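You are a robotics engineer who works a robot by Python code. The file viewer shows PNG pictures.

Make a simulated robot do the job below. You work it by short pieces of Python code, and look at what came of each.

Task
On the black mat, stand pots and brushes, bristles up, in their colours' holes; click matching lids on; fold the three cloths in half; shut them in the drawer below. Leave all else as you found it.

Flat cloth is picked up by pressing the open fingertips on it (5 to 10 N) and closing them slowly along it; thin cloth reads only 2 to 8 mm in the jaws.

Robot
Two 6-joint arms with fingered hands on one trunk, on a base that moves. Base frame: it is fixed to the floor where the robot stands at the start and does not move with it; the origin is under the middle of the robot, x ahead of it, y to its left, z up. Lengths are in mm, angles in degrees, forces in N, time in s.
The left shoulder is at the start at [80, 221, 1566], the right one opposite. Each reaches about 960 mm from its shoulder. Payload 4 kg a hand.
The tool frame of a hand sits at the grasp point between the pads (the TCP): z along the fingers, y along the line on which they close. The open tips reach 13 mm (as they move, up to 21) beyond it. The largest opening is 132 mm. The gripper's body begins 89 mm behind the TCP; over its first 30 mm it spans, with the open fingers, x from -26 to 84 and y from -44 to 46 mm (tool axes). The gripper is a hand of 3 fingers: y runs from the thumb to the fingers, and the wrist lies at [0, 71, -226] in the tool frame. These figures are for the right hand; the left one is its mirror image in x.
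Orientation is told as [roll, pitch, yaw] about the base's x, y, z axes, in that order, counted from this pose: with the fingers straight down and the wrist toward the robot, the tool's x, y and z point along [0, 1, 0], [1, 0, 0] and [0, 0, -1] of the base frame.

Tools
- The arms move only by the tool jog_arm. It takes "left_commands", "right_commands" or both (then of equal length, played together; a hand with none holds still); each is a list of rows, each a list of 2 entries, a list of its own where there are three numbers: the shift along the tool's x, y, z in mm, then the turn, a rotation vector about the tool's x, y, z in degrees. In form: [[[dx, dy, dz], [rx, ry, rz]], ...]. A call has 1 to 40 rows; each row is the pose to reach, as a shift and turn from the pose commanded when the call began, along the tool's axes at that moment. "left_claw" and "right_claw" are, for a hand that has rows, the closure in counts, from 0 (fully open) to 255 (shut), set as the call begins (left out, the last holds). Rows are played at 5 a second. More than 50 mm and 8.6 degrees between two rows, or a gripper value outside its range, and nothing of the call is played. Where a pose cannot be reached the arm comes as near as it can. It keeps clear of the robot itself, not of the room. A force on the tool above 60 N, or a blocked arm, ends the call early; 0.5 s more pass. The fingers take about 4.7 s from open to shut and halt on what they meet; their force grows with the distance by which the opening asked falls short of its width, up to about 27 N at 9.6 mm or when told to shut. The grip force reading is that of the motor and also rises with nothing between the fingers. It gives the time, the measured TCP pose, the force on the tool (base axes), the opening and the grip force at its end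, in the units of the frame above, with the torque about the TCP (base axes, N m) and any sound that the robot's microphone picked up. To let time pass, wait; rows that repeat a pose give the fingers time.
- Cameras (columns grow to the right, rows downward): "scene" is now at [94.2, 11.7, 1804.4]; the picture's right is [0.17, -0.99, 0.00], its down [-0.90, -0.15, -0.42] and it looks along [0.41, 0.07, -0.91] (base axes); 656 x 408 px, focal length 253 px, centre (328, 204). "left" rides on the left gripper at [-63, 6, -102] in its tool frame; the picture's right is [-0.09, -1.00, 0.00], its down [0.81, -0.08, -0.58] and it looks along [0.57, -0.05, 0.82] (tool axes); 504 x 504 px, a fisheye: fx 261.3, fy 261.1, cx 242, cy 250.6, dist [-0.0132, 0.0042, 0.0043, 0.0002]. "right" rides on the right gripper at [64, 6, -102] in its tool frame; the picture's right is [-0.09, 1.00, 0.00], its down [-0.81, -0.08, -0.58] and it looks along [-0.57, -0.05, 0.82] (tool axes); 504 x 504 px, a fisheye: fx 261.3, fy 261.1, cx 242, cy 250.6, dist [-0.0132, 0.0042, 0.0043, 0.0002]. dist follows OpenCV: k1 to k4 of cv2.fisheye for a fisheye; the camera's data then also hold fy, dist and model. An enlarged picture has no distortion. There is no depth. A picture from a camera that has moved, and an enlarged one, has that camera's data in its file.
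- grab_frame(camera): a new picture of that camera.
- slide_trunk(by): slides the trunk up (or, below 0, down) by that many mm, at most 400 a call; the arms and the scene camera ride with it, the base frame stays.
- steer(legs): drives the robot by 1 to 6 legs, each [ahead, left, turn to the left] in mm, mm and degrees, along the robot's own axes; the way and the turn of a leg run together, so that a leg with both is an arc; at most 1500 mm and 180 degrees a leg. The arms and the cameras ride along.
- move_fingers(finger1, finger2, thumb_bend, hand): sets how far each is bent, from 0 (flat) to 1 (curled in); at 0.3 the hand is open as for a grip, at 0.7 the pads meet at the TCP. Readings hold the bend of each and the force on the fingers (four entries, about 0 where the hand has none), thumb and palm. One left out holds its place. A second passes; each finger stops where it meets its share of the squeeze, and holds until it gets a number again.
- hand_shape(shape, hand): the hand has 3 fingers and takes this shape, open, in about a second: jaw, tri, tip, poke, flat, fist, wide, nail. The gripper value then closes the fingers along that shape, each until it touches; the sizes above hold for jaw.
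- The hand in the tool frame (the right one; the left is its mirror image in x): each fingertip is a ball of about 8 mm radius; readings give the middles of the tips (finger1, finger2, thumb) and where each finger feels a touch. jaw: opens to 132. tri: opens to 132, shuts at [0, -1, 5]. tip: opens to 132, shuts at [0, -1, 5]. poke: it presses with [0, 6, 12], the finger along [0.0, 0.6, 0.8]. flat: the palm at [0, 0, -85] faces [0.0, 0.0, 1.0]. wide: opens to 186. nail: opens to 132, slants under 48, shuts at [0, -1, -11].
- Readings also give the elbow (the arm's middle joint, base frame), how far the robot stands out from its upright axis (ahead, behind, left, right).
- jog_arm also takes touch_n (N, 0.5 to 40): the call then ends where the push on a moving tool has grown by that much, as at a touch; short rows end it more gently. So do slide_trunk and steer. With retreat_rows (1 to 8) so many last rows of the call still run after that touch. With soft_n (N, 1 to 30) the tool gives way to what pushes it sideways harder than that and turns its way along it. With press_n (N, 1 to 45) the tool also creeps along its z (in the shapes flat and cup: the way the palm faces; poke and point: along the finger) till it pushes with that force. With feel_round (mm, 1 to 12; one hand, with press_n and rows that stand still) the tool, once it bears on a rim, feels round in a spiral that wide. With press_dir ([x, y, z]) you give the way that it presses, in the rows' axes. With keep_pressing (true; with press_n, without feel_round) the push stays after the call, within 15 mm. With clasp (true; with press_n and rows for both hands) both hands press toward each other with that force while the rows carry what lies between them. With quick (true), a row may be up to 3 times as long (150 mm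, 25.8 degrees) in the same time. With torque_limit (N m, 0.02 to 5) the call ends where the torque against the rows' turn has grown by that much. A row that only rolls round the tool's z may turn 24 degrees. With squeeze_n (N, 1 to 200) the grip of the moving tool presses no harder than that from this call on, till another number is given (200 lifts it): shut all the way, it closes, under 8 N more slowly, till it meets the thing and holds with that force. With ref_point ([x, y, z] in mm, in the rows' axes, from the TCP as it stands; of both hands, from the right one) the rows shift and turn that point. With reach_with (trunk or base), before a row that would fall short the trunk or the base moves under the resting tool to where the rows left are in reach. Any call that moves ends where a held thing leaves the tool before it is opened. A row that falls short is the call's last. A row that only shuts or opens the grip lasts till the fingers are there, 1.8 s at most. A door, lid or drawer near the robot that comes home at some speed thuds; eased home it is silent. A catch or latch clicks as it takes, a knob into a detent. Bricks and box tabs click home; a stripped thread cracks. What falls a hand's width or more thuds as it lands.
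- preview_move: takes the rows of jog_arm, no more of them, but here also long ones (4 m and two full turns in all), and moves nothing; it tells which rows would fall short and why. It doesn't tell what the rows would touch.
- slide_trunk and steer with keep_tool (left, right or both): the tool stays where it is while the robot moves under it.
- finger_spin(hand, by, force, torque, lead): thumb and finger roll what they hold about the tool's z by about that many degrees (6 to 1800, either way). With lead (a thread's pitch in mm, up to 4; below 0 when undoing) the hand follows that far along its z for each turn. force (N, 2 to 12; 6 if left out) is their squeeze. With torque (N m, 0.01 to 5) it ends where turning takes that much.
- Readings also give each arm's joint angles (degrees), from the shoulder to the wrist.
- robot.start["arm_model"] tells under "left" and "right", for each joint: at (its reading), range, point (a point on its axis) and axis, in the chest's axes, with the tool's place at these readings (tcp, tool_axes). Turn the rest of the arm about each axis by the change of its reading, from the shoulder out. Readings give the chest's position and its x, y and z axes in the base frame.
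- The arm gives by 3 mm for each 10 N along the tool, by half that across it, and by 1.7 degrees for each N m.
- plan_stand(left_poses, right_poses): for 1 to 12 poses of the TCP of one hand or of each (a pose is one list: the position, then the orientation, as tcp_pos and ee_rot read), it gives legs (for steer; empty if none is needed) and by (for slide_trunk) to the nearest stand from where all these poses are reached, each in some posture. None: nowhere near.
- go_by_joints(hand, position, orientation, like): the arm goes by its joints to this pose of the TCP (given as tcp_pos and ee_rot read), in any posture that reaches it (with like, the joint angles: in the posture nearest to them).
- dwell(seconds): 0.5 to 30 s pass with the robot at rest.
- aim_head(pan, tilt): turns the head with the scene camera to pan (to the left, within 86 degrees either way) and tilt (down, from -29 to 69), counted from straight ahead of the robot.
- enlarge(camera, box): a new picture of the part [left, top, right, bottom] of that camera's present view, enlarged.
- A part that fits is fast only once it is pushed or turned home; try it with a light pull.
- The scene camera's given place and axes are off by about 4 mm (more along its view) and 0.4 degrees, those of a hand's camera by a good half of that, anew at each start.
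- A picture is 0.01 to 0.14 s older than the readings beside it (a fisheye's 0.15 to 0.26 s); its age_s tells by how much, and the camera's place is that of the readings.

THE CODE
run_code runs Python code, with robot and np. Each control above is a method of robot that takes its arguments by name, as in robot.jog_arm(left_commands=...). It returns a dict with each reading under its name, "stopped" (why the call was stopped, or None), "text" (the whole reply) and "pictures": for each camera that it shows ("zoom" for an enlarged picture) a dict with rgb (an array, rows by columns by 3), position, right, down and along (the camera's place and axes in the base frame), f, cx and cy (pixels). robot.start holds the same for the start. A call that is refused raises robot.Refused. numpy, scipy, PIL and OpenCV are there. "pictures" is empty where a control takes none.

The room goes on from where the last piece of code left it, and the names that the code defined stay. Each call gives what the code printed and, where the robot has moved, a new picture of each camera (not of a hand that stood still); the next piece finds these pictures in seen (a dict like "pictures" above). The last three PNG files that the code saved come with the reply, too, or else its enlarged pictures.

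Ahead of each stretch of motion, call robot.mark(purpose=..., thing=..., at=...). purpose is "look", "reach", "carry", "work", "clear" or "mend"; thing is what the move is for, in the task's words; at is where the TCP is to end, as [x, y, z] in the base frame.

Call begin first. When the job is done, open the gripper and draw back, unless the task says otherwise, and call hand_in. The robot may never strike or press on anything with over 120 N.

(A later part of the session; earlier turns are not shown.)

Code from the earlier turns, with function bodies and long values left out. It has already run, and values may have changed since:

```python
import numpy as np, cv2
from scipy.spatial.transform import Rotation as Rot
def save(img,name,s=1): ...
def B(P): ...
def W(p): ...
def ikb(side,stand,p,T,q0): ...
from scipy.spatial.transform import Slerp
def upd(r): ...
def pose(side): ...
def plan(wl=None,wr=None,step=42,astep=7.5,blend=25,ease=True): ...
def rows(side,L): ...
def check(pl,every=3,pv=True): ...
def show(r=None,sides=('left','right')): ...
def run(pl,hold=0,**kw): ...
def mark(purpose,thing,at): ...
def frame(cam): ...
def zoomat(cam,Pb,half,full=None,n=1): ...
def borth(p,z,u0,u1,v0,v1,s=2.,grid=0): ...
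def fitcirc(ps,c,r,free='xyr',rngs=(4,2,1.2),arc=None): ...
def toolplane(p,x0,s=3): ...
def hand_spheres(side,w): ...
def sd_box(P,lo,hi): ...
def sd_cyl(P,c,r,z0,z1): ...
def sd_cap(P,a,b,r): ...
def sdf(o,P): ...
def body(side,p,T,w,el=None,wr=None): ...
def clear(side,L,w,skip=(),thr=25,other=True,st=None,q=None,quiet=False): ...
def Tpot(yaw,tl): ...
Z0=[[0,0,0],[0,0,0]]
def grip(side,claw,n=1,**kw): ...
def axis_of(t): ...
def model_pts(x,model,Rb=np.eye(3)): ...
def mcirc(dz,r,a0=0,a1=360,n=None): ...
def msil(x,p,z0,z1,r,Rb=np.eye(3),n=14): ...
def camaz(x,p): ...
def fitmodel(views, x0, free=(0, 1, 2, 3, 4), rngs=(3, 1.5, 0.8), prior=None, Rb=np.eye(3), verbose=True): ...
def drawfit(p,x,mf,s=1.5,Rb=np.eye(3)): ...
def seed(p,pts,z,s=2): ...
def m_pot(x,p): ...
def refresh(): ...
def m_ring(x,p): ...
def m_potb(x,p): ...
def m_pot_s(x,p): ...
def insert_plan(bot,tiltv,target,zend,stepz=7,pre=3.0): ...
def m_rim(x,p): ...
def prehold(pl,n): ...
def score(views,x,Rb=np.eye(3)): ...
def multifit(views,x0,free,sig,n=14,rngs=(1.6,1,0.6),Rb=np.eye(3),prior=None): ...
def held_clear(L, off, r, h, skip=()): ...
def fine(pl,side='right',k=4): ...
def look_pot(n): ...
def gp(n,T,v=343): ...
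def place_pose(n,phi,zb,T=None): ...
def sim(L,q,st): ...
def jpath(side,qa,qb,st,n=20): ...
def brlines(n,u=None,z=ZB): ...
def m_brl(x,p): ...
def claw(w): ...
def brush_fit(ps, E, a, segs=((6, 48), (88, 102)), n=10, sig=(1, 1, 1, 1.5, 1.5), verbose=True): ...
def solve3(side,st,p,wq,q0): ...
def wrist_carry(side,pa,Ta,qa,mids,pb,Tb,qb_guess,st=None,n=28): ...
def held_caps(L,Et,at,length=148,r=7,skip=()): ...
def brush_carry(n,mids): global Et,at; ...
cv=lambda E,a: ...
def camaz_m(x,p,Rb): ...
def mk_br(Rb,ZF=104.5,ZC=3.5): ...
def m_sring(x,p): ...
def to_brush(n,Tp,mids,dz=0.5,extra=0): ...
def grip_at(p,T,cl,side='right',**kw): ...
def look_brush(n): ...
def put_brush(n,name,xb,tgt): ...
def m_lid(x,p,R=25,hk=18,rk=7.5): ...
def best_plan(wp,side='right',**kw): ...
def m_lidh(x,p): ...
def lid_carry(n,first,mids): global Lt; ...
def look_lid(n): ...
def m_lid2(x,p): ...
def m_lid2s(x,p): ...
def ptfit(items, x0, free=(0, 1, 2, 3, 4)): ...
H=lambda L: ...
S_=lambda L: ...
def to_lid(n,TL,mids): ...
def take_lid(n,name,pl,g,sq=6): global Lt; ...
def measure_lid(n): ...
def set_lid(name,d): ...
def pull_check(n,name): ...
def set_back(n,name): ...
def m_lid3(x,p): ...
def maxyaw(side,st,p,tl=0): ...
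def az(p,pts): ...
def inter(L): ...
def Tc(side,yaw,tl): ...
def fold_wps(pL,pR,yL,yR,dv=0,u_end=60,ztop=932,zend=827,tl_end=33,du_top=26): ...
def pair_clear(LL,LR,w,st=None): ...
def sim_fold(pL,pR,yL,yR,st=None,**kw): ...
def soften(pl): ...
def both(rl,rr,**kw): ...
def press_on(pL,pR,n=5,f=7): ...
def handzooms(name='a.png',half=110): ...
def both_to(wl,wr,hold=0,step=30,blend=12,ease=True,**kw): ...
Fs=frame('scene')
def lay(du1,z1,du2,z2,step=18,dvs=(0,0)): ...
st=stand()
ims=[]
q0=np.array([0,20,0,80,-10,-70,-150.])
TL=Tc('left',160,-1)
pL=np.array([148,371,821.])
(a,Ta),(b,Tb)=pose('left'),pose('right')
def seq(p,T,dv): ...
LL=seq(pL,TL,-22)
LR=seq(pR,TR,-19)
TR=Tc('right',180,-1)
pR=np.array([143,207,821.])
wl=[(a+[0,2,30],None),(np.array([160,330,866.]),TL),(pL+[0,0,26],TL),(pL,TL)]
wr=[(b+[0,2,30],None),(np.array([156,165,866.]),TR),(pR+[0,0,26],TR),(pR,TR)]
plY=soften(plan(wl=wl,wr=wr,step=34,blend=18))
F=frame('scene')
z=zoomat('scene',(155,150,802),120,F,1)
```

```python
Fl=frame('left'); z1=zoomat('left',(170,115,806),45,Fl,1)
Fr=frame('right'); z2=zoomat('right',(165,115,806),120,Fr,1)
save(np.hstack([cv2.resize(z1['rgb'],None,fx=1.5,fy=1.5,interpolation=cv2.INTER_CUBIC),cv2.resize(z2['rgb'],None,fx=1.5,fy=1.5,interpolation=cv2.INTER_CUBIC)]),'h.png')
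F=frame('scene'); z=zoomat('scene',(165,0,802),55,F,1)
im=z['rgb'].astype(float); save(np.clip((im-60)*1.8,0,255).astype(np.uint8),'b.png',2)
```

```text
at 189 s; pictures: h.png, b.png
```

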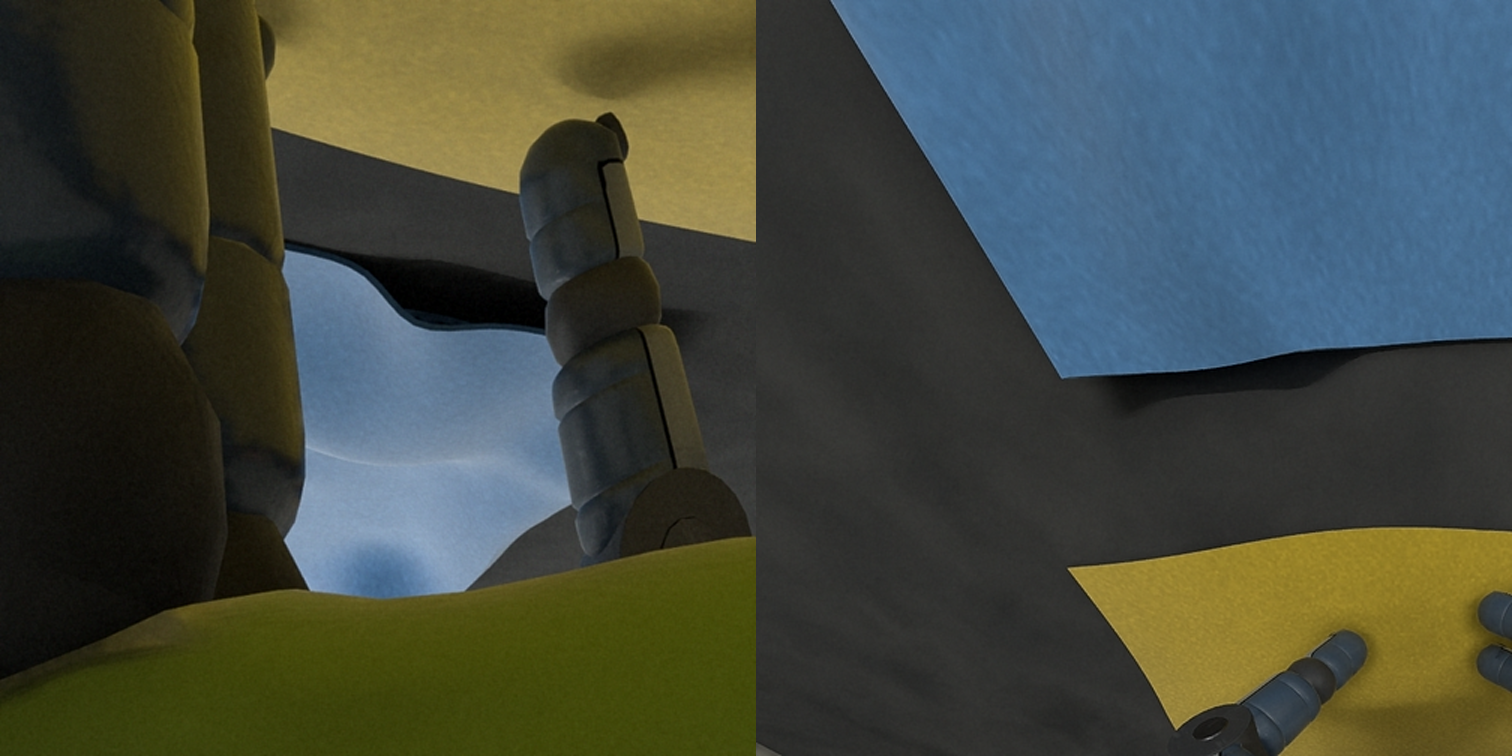

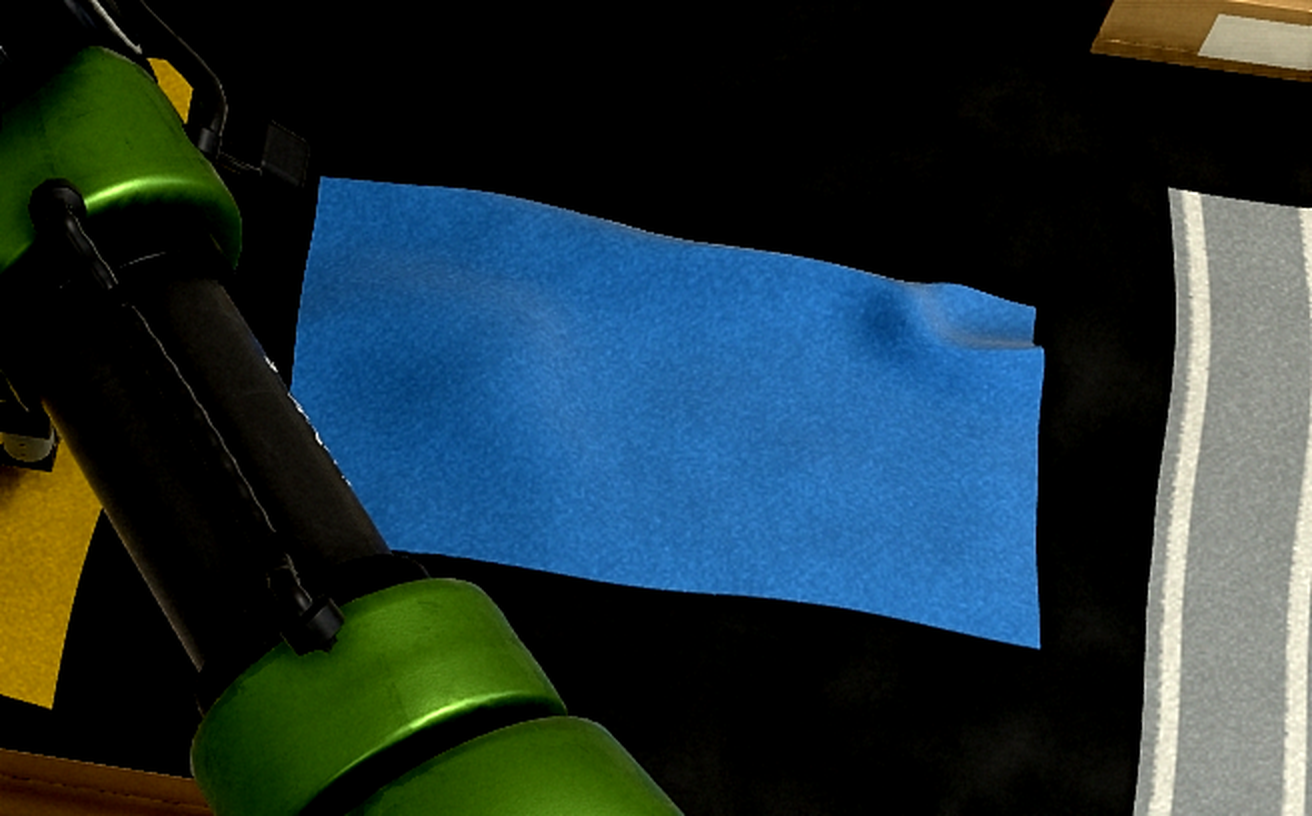

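```python
for k in ['Fs','Lf','Rf','zf2','za','zf']:
    p=globals()[k]; print(k,B(np.array(p['position'])).round(), p['f'] if 'f' in p else None)
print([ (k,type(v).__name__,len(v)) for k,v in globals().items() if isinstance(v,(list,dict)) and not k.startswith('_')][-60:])
im=Fs['rgb'][120:250,310:470]
save(im,'a.png',6)
save(np.hstack([globals()[k]['rgb'] for k in ['Lf','Rf','za']]),'b.png')
```

```text
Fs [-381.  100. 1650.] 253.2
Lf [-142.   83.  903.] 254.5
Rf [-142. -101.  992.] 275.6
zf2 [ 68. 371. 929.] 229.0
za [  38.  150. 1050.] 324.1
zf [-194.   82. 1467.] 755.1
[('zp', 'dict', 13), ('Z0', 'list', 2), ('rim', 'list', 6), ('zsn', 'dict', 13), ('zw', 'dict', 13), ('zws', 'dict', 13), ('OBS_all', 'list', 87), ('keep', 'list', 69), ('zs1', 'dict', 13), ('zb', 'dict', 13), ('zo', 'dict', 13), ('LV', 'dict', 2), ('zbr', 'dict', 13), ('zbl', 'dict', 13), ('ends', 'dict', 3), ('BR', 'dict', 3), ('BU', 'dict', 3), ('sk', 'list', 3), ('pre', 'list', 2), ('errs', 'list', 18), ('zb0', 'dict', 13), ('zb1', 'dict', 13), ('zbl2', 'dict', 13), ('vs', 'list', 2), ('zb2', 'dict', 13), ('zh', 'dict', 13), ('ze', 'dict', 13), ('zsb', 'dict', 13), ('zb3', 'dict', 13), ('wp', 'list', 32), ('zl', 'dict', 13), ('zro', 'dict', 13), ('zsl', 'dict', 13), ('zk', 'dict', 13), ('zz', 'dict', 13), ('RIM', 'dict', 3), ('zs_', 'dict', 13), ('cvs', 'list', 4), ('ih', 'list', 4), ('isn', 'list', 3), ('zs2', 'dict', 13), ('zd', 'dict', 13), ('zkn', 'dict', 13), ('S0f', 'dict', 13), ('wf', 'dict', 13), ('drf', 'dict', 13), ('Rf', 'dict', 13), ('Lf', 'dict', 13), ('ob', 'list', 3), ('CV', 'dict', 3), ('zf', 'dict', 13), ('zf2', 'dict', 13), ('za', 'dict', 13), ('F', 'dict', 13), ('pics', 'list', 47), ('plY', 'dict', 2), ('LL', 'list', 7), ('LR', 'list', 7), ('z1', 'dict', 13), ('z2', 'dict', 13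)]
at 189 s; pictures: a.png, b.png
```

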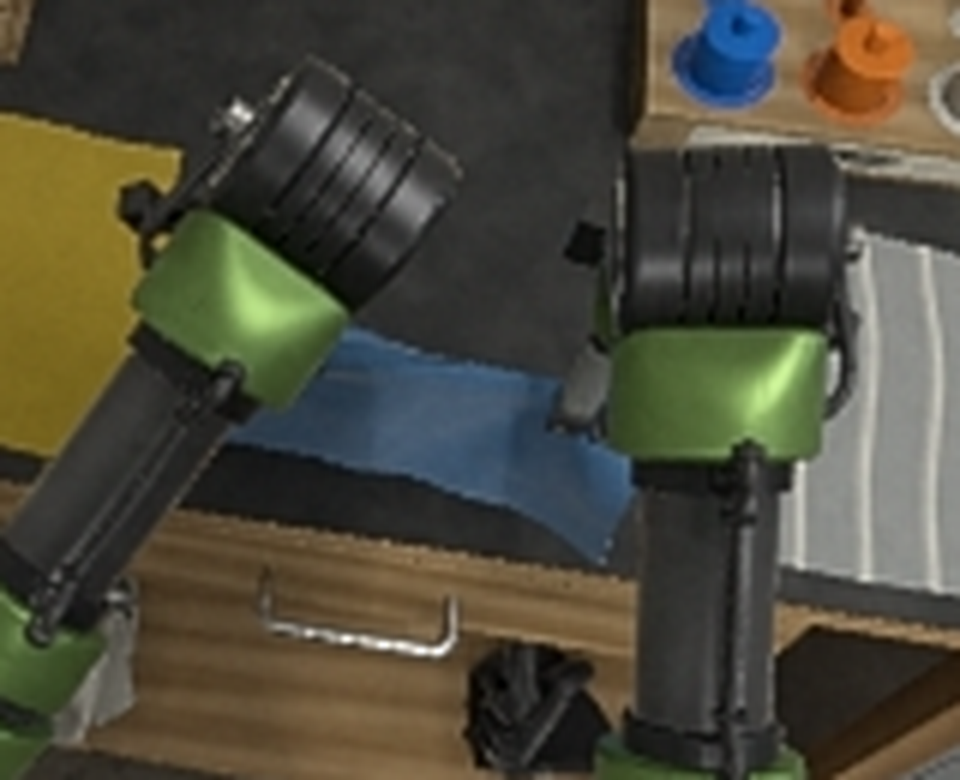

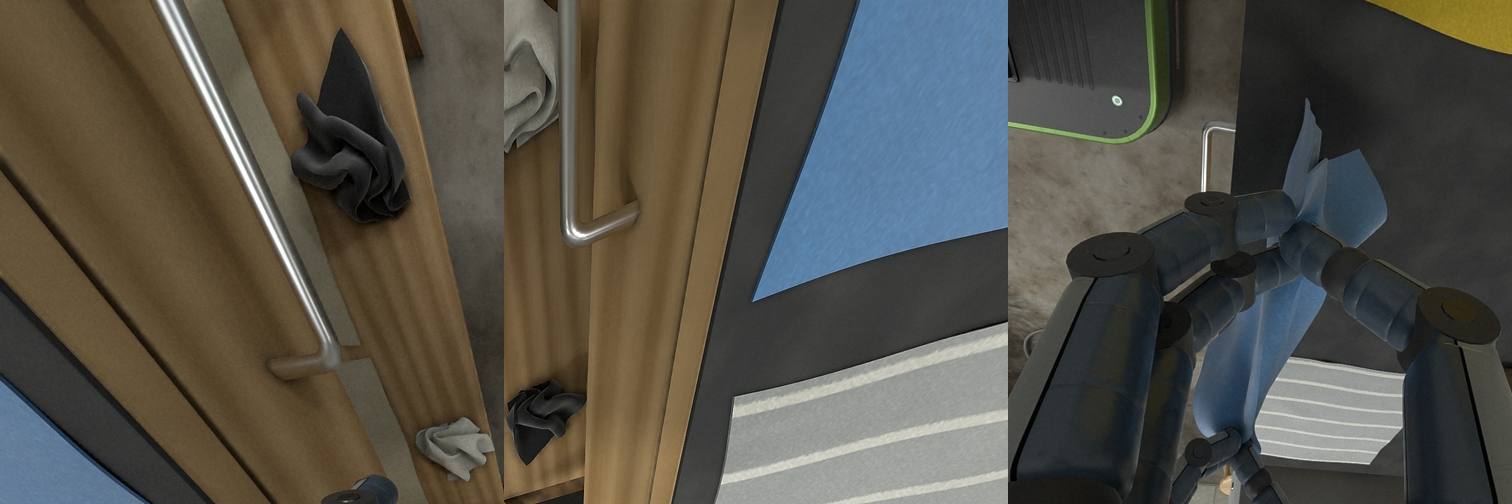

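```python
mark('work','yellow cloth',np.r_[((pL+pR)/2)[:2],815])
r=press_on(pL,pR)
r=both([Z0]*10,[Z0]*10,press_n=7,left_claw=255,right_claw=255)
F=frame('scene'); z=zoomat('scene',(155,290,802),90,F,1)
save(borth(z,803,-20,340,100,460,2.0,50),'o.png')
ims=[]
for s,(v0,v1) in (('left',(280,460)),('right',(110,290))):
    Fh=frame(s); ims.append(borth(Fh,803,-20,340,v0,v1,2.0,50))
save(np.hstack(ims),'a.png')
handzooms('h.png',110)
```

```text
t 190.3 stopped None stand [-468.5   92.9    0.2 1400.7]
 left: p=[149.2 371.5 814.7] rpy=[  -0.3   -0.5 -160. ] F=[-0.1  1.6  7.4] M=[ 0.01 -0.06  0.03] w=43.2 gf=0.0 ff=[0.0, 0.0, 0.1, 0.0, 0.0, 0.1] q=[   3.8   14.7   80.7  -12.3  -57.5 -161. ]
 right: p=[143.6 206.7 815.3] rpy=[ -0.1  -0.5 180. ] F=[-1.4 -1.1  8.5] M=[-0.01 -0.16 -0.01] w=43.9 gf=0.0 ff=[0.0, 0.0, 0.1, 0.0, 0.0, 0.0] q=[ -35.6   32.3   53.7  -26.9  -55.2 -134.7]
  | left joints allow a turn about the tool's z of: [0.0, -340.0]
  | right joints allow a turn about the tool's z of: [50.0, -20.0]
  | stops so far: 1
t 193.7 stopped stopped in row 1 (right hand): the held thing left the tool; the commanded pose is now the measured one stand [-466.5   93.2    0.2 1400.7]
 left: p=[148.3 371.2 811.8] rpy=[  -0.2   -1.  -160. ] F=[ 0.6 -0.5  2. ] M=[-0.07  0.06 -0.01] w=6.6 gf=26.5 ff=[0.1, 0.0, 0.0, 0.0, 0.0, 0.0] q=[   3.8   14.6   80.6  -12.   -57.7 -161.2]
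 right: p=[144.1 206.6 814.1] rpy=[ -0.2  -0.8 180. ] F=[ 0.3 -0.5  4.6] M=[0.03 0.05 0.01] w=4.0 gf=0.0 ff=[0.1, 0.0, 0.1, 0.1, 3.3, 0.0] q=[ -35.5   32.2   53.8  -26.6  -55.4 -134.9]
  | right_touch: [-, -, [-0.8, -11.2, 10.7]]
  | left joints allow a turn about the tool's z of: [0.0, -340.0]
  | right joints allow a turn about the tool's z of: [50.0, -20.0]
  | stops so far: 1
  | stopped in row 1 (right hand): the held thing left the tool; the commanded pose is now the measured one
at 194 s; pictures: scene, right, left, o.png, a.png, h.png
```

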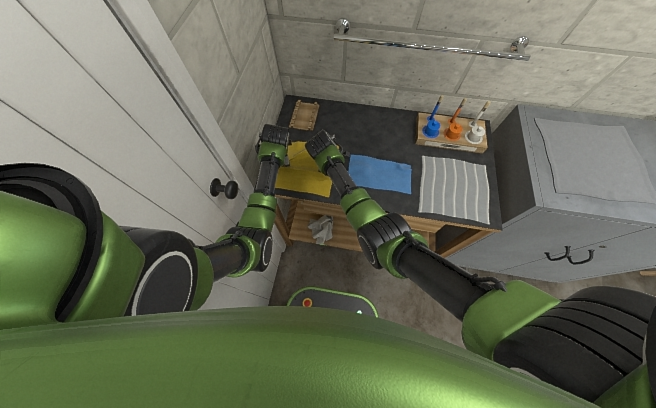

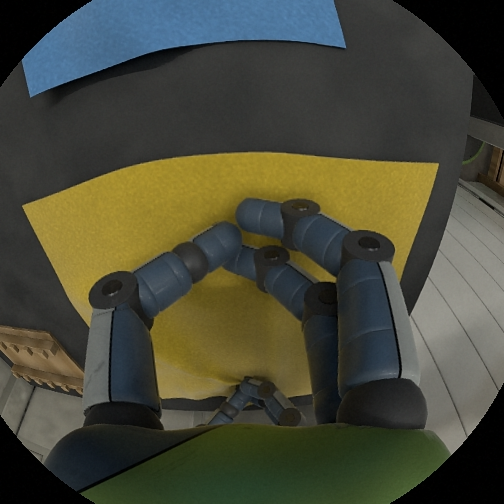

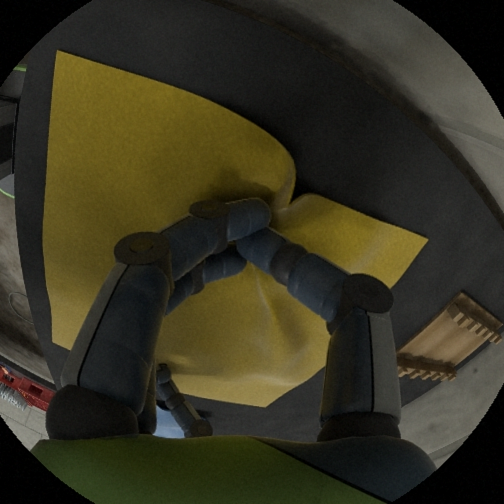

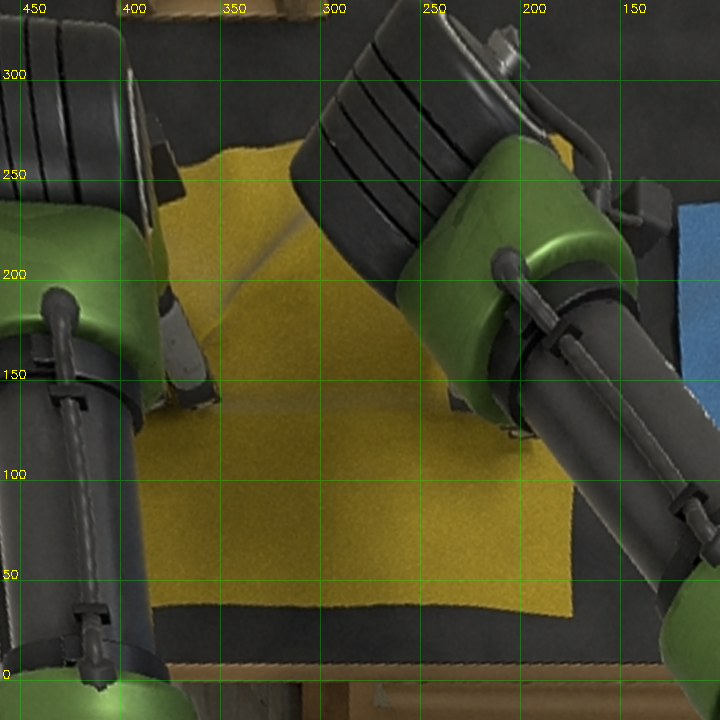

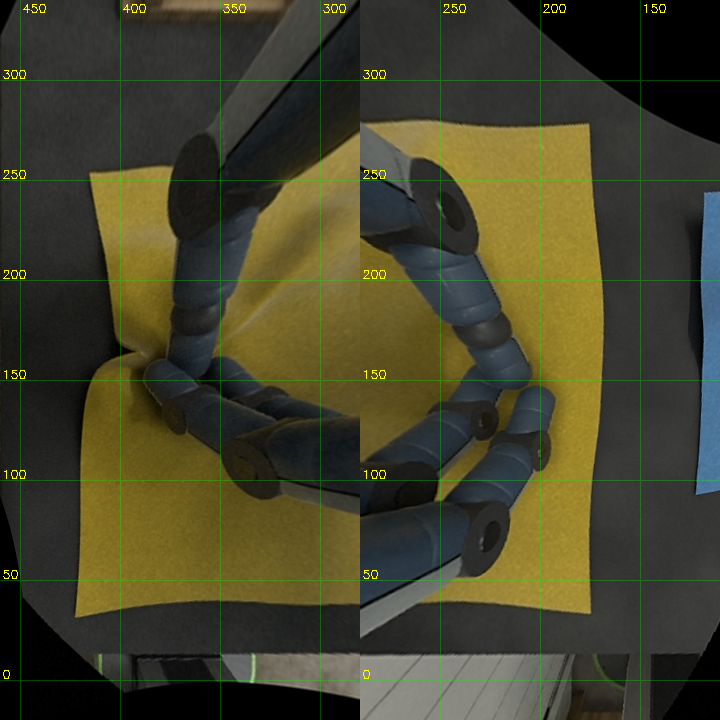

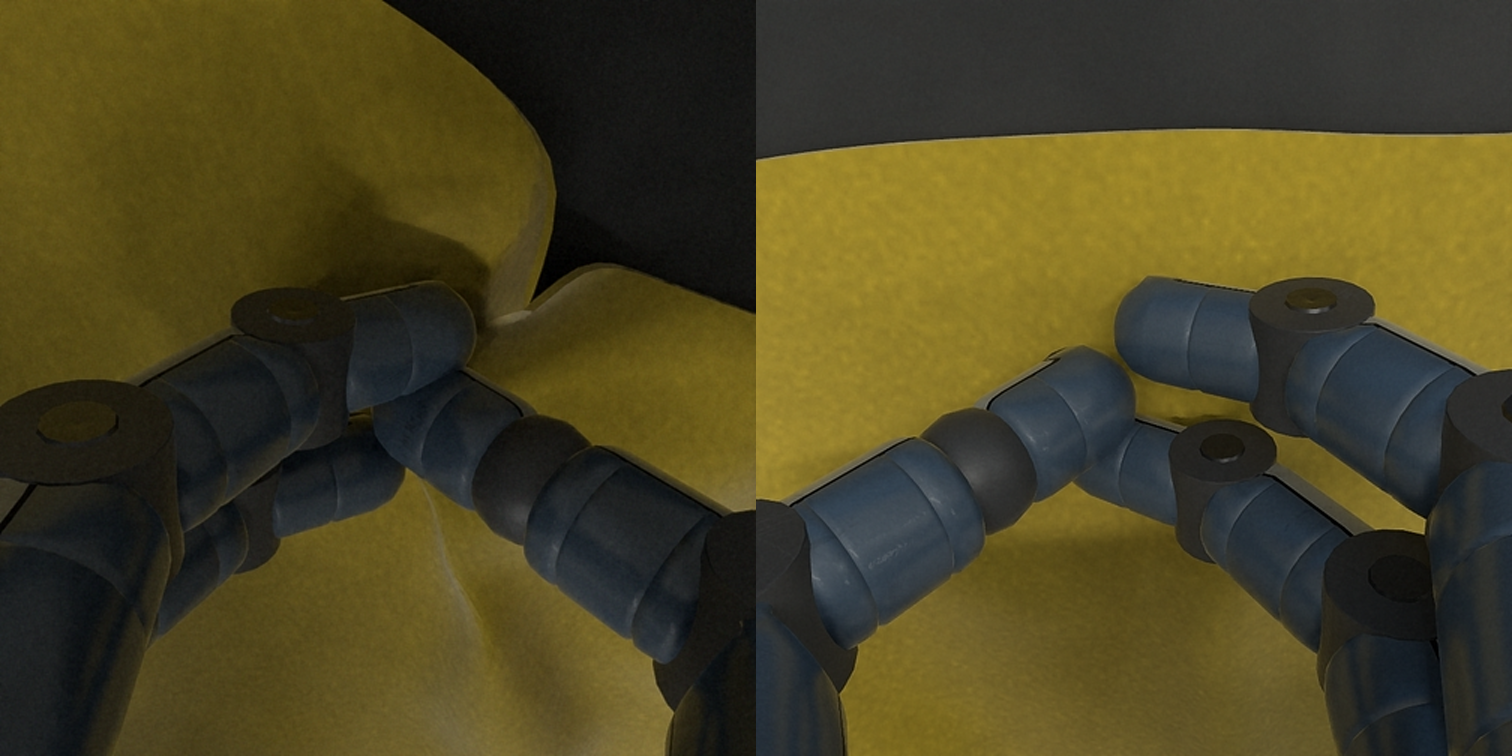

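```python
TR=Tc('right',173,-0.7); pR=np.array([148,203,820.])
mark('mend','yellow cloth',np.r_[pR[:2],815])
b,Tb=pose('right')
sl=Slerp([0,1],Rot.from_matrix([Tb,TR]))
L=[(b+[0,0,6],Tb)]+[(b+(pR-b)*t*np.array([1,1,0])+[0,0,h],sl(t).as_matrix()) for t,h in ((0.2,9),(0.45,10),(0.7,9.5),(0.9,8),(1,6.5))]
pair_clear([pose('left')]*len(L),L,44)
r=upd(robot.jog_arm(right_commands=rows('right',L),right_claw=claw(46))); show(r)
p0,T0=pose('right')
r=upd(robot.jog_arm(right_commands=rows('right',[(np.r_[pR[:2],p0[2]],TR)])*5,press_n=8)); show(r); print(r['right_fingertips'])
```

```text
pair (np.float64(8.3), 'wrist', 'wrist', 5)
t 195.4 stopped None stand [-466.4   93.4    0.2 1400.6]
 left: p=[148.3 371.2 812. ] rpy=[  -0.2   -0.9 -160. ] F=[0.7 0.5 2.9] M=[-0.05  0.04 -0.01] w=5.3 gf=26.7 ff=[0.1, 0.0, 0.1, 0.0, 0.0, 0.0] q=[   3.8   14.6   80.6  -12.1  -57.7 -161.1]
 right: p=[147.3 203.4 818.6] rpy=[  0.   -1.  173.1] F=[-0.2  0.   0.3] M=[-0.01  0.    0.01] w=47.5 gf=0.0 ff=[0.0, 0.0, 0.0, 0.0, 0.0, 0.0] q=[ -35.7   33.6   52.4  -30.   -58.8 -127.7]
  | right joints allow a turn about the tool's z of: [40.0, -30.0]
  | stops so far: 1
t 197.1 stopped None stand [-467.8   92.9    0.2 1400.7]
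 left: p=[147.9 370.9 812. ] rpy=[  -0.2   -0.9 -160. ] F=[0.5 1.4 2. ] M=[-0.06  0.02  0.01] w=5.3 gf=26.9 ff=[0.1, 0.0, 0.0, 0.0, 0.0, 0.1] q=[   3.8   14.6   80.4  -12.1  -57.6 -161.1]
 right: p=[148.1 202.4 815.6] rpy=[  0.4  -0.2 173.1] F=[-1.3 -2.9  9.7] M=[-0.01  0.13  0.  ] w=45.5 gf=0.0 ff=[0.1, 0.0, 0.0, 0.1, 0.1, 0.1] q=[ -35.9   33.7   51.3  -31.4  -58.  -126.6]
  | right joints allow a turn about the tool's z of: [40.0, -30.0]
  | stops so far: 1
[[12.1, 30.5, 5.0], [-10.9, 30.9, 6.3], [0.7, -32.2, 3.8]]
at 197 s; pictures: scene, right
```

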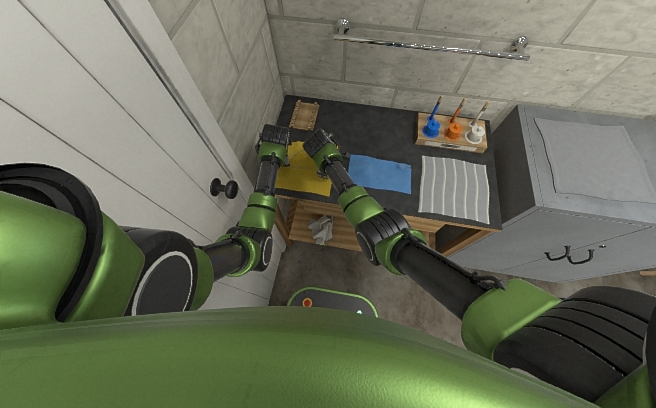

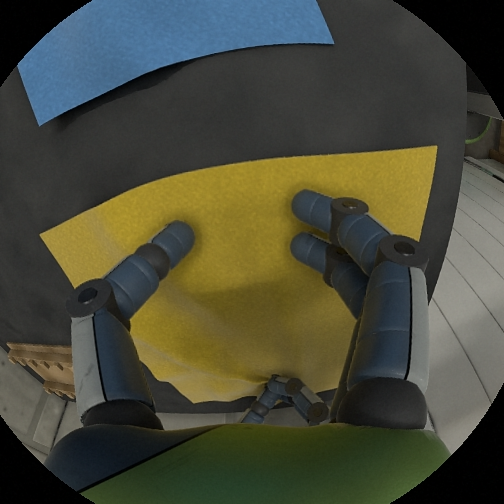

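```python
r=upd(robot.jog_arm(right_commands=[Z0]*10,right_claw=255,press_n=8)); show(r); print(r['right_fingertips'])
ims=[]
for s,(v0,v1) in (('left',(280,460)),('right',(110,290))):
    Fh=frame(s); ims.append(borth(Fh,803,-20,340,v0,v1,2.0,50))
F=frame('scene'); z=zoomat('scene',(155,290,802),90,F,1)
ims.append(borth(z,803,-20,340,100,460,2.0,50))
save(np.hstack(ims),'a.png')
handzooms('h.png',110)
```

```text
t 201.1 stopped None stand [-467.9   93.2    0.2 1400.7]
 left: p=[147.8 370.9 812. ] rpy=[  -0.2   -0.9 -160. ] F=[0.7 0.8 2.3] M=[-0.07  0.02  0.  ] w=5.0 gf=26.7 ff=[0.0, 0.0, 0.0, 0.0, 0.0, 0.1] q=[   3.8   14.6   80.4  -12.1  -57.6 -161.1]
 right: p=[147.7 202.9 813.3] rpy=[  0.5  -0.4 173.1] F=[-3.2 -1.1  8.4] M=[-0.04  0.07  0.  ] w=8.9 gf=27.1 ff=[0.0, 0.0, 0.0, 0.0, 0.1, 0.0] q=[ -35.9   34.    50.4  -31.4  -57.7 -126.4]
  | right joints allow a turn about the tool's z of: [40.0, -30.0]
  | stops so far: 1
[[12.8, 3.9, 3.9], [-12.5, 5.9, 2.5], [0.0, -6.2, -1.8]]
at 201 s; pictures: scene, right, a.png, h.png
```

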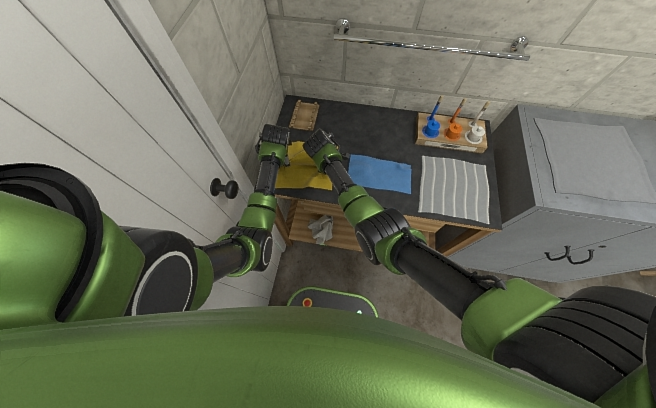

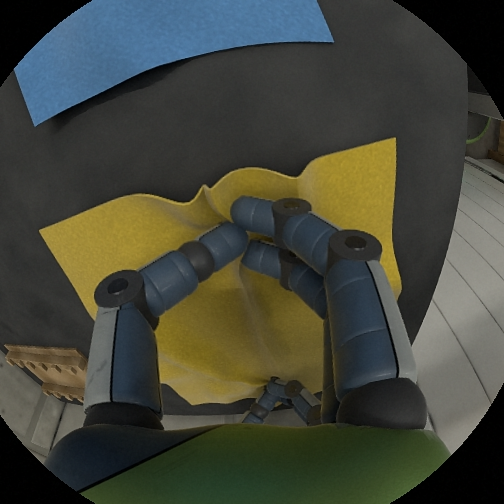

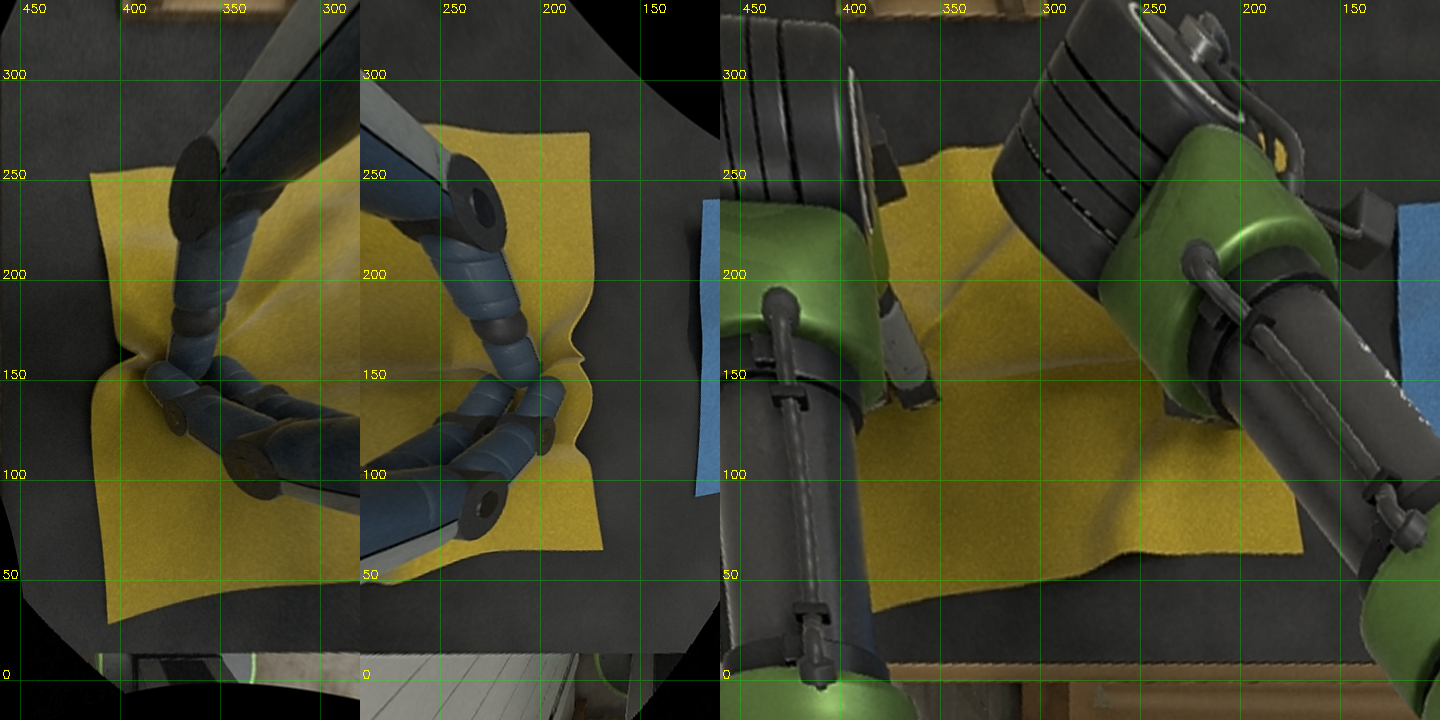

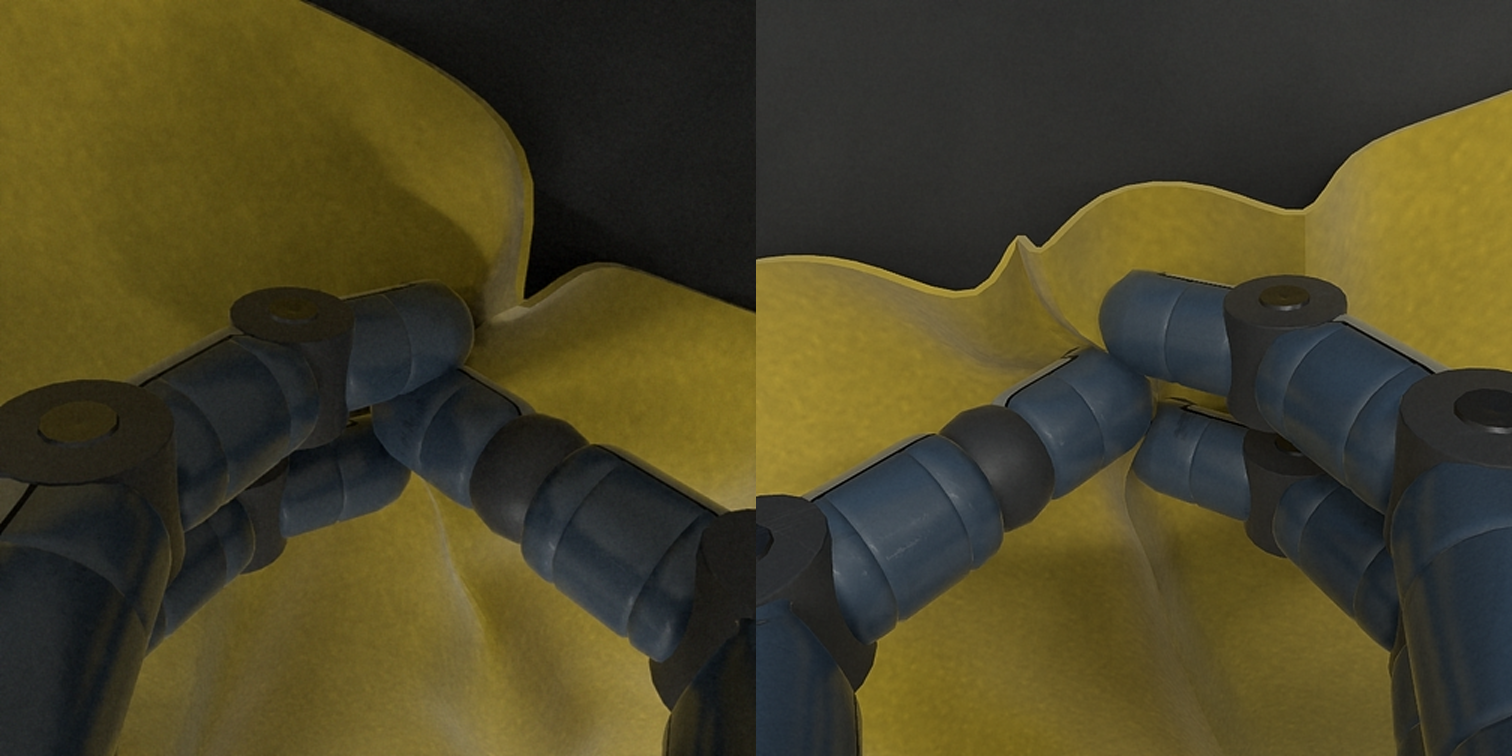

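```python
mark('mend','yellow cloth',np.array([172,203,815.]))
r=upd(robot.jog_arm(right_commands=[Z0]*8,right_claw=claw(46),press_n=6)); show(r); print(r['right_fingertips'])
def cl_look(vl=(280,460),vr=(110,290),c=(155,290,802),u=(-20,340)):
    ims=[]
    for s,(v0,v1) in (('left',vl),('right',vr)):
        Fh=frame(s); ims.append(borth(Fh,803,u[0],u[1],v0,v1,2.0,50))
    F=frame('scene'); z=zoomat('scene',c,90,F,1)
    ims.append(borth(z,803,u[0],u[1],vr[0],vl[1],2.0,50))
    save(np.hstack(ims),'a.png')
    handzooms('h.png',110)
cl_look()
```

```text
t 203.9 stopped None stand [-467.2   93.1    0.2 1400.7]
 left: p=[148. 371. 812.] rpy=[  -0.2   -1.  -160. ] F=[-0.9  0.5  3.3] M=[0.01 0.01 0.03] w=5.0 gf=27.2 ff=[0.0, 0.1, 0.0, 0.0, 0.0, 0.1] q=[   3.8   14.6   80.5  -12.1  -57.7 -161.1]
 right: p=[150.1 203.2 815.4] rpy=[  0.2  -0.3 173.2] F=[ 3.7 -0.9  9. ] M=[0.09 0.29 0.03] w=53.8 gf=0.0 ff=[0.0, 0.0, 0.1, 0.0, 0.2, 0.0] q=[ -35.8   34.1   50.7  -31.2  -57.6 -126.7]
  | right joints allow a turn about the tool's z of: [40.0, -30.0]
  | stops so far: 1
[[12.2, 33.5, 4.8], [-11.5, 33.5, 4.2], [0.0, -38.4, 5.7]]
at 204 s; pictures: scene, right, a.png, h.png
```

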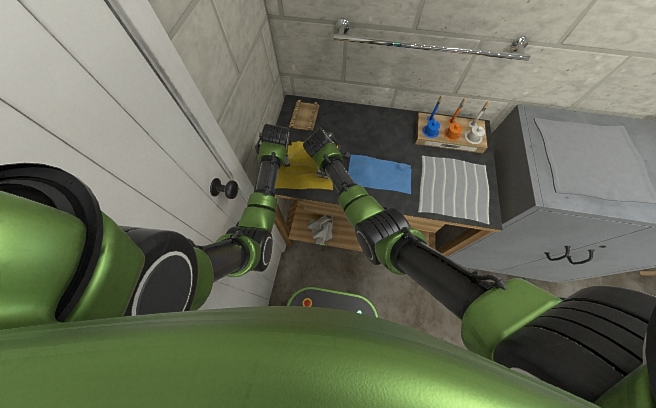

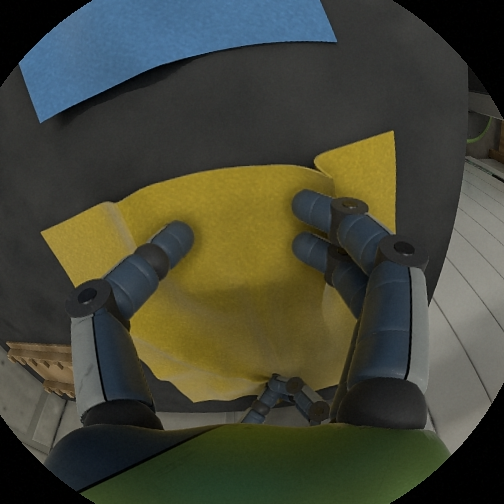

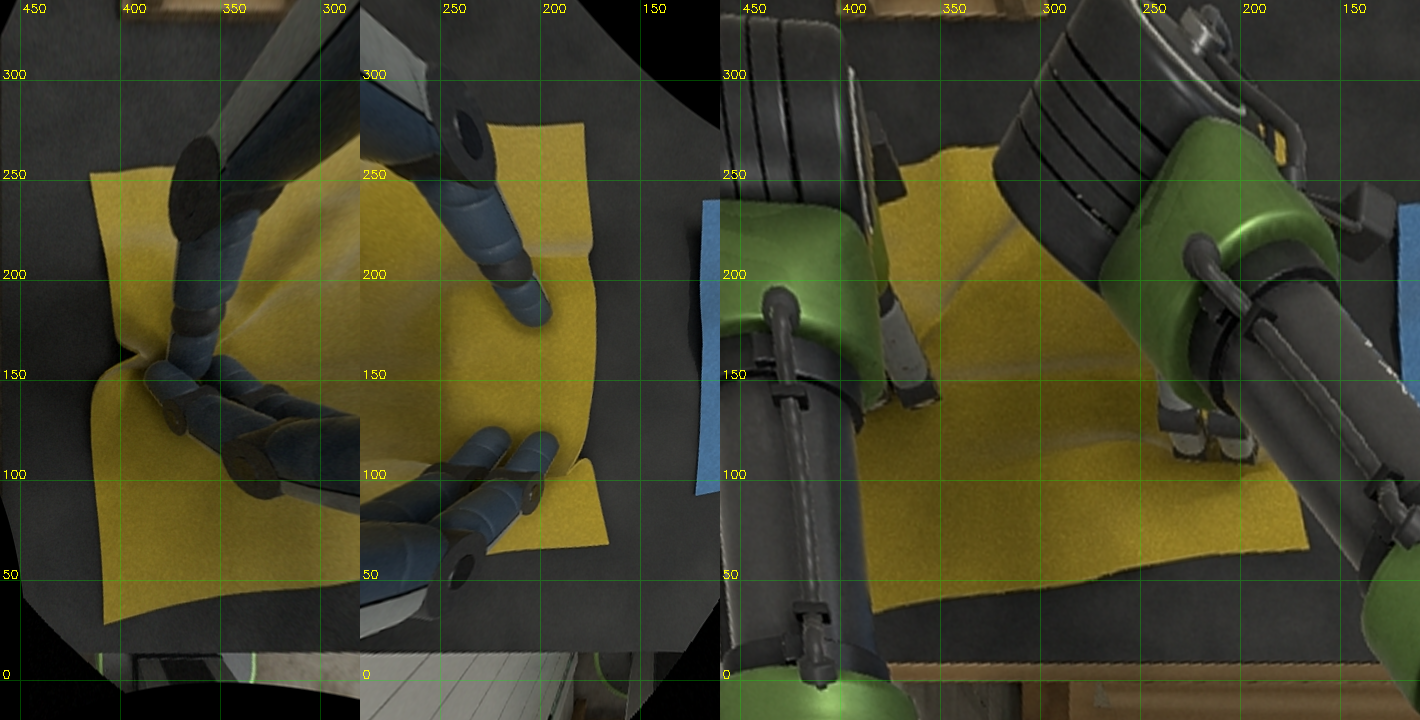

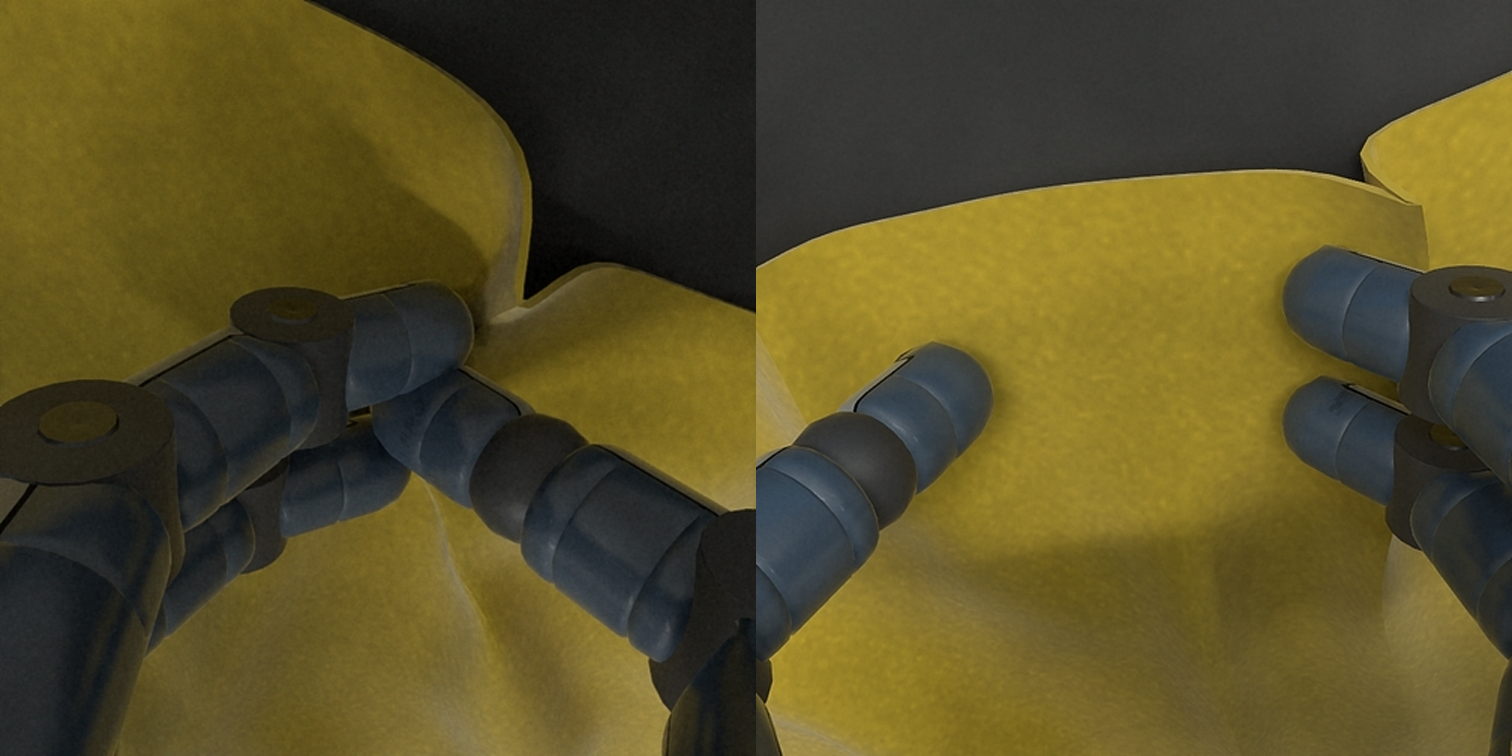

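```python
TR=Tc('right',173,-0.5); pR=np.array([172,203,820.])
b,Tb=pose('right')
L=[(b+[0,0,7],Tb)]+[(b+(pR-b)*t*np.array([1,1,0])+[0,0,h],TR) for t,h in ((0.3,10),(0.7,9),(1,5.5))]
r=upd(robot.jog_arm(right_commands=rows('right',L),right_claw=claw(44))); show(r)
p0,T0=pose('right')
r=upd(robot.jog_arm(right_commands=rows('right',[(np.r_[pR[:2],p0[2]],TR)])*5,press_n=7)); show(r); print(r['right_fingertips'])
cl_look()
```

```text
t 205.5 stopped None stand [-466.5   93.5    0.2 1400.6]
 left: p=[148. 371. 812.] rpy=[  -0.2   -1.  -160. ] F=[-0.4  0.2  3.1] M=[0.   0.05 0.02] w=5.0 gf=26.8 ff=[0.1, 0.0, 0.0, 0.0, 0.0, 0.0] q=[   3.8   14.5   80.7  -12.1  -57.7 -161.1]
 right: p=[169.5 202.2 816.3] rpy=[  0.3  -0.6 172.6] F=[ 0.  -0.3  0.2] M=[0.05 0.03 0.02] w=45.9 gf=0.0 ff=[0.1, 0.1, 0.1, 0.0, 0.1, 0.0] q=[ -34.6   38.1   43.9  -31.7  -55.2 -125.7]
  | right joints allow a turn about the tool's z of: [30.0, -30.0]
  | stops so far: 1
t 206.8 stopped None stand [-467.9   93.2    0.2 1400.7]
 left: p=[147.8 370.9 812. ] rpy=[  -0.2   -0.9 -160. ] F=[0.1 0.3 2.3] M=[-0.   -0.01  0.02] w=5.0 gf=26.5 ff=[0.0, 0.0, 0.1, 0.1, 0.0, 0.1] q=[   3.8   14.7   80.4  -12.1  -57.6 -161.1]
 right: p=[171.6 202.6 815.2] rpy=[  0.   -0.9 173.1] F=[-4.3 -0.7  7.4] M=[-0.04  0.05  0.02] w=45.5 gf=0.0 ff=[0.0, 0.0, 0.1, 0.1, 3.2, 0.0] q=[ -34.2   38.9   42.3  -31.   -54.  -126.2]
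  | right_touch: [-, -, [-0.7, -34.0, 14.6]]
  | right joints allow a turn about the tool's z of: [20.0, -30.0]
  | stops so far: 1
[[11.9, 32.8, 5.3], [-12.1, 30.8, 5.2], [0.1, -31.0, 4.0]]
at 207 s; pictures: scene, right, a.png, h.png
```

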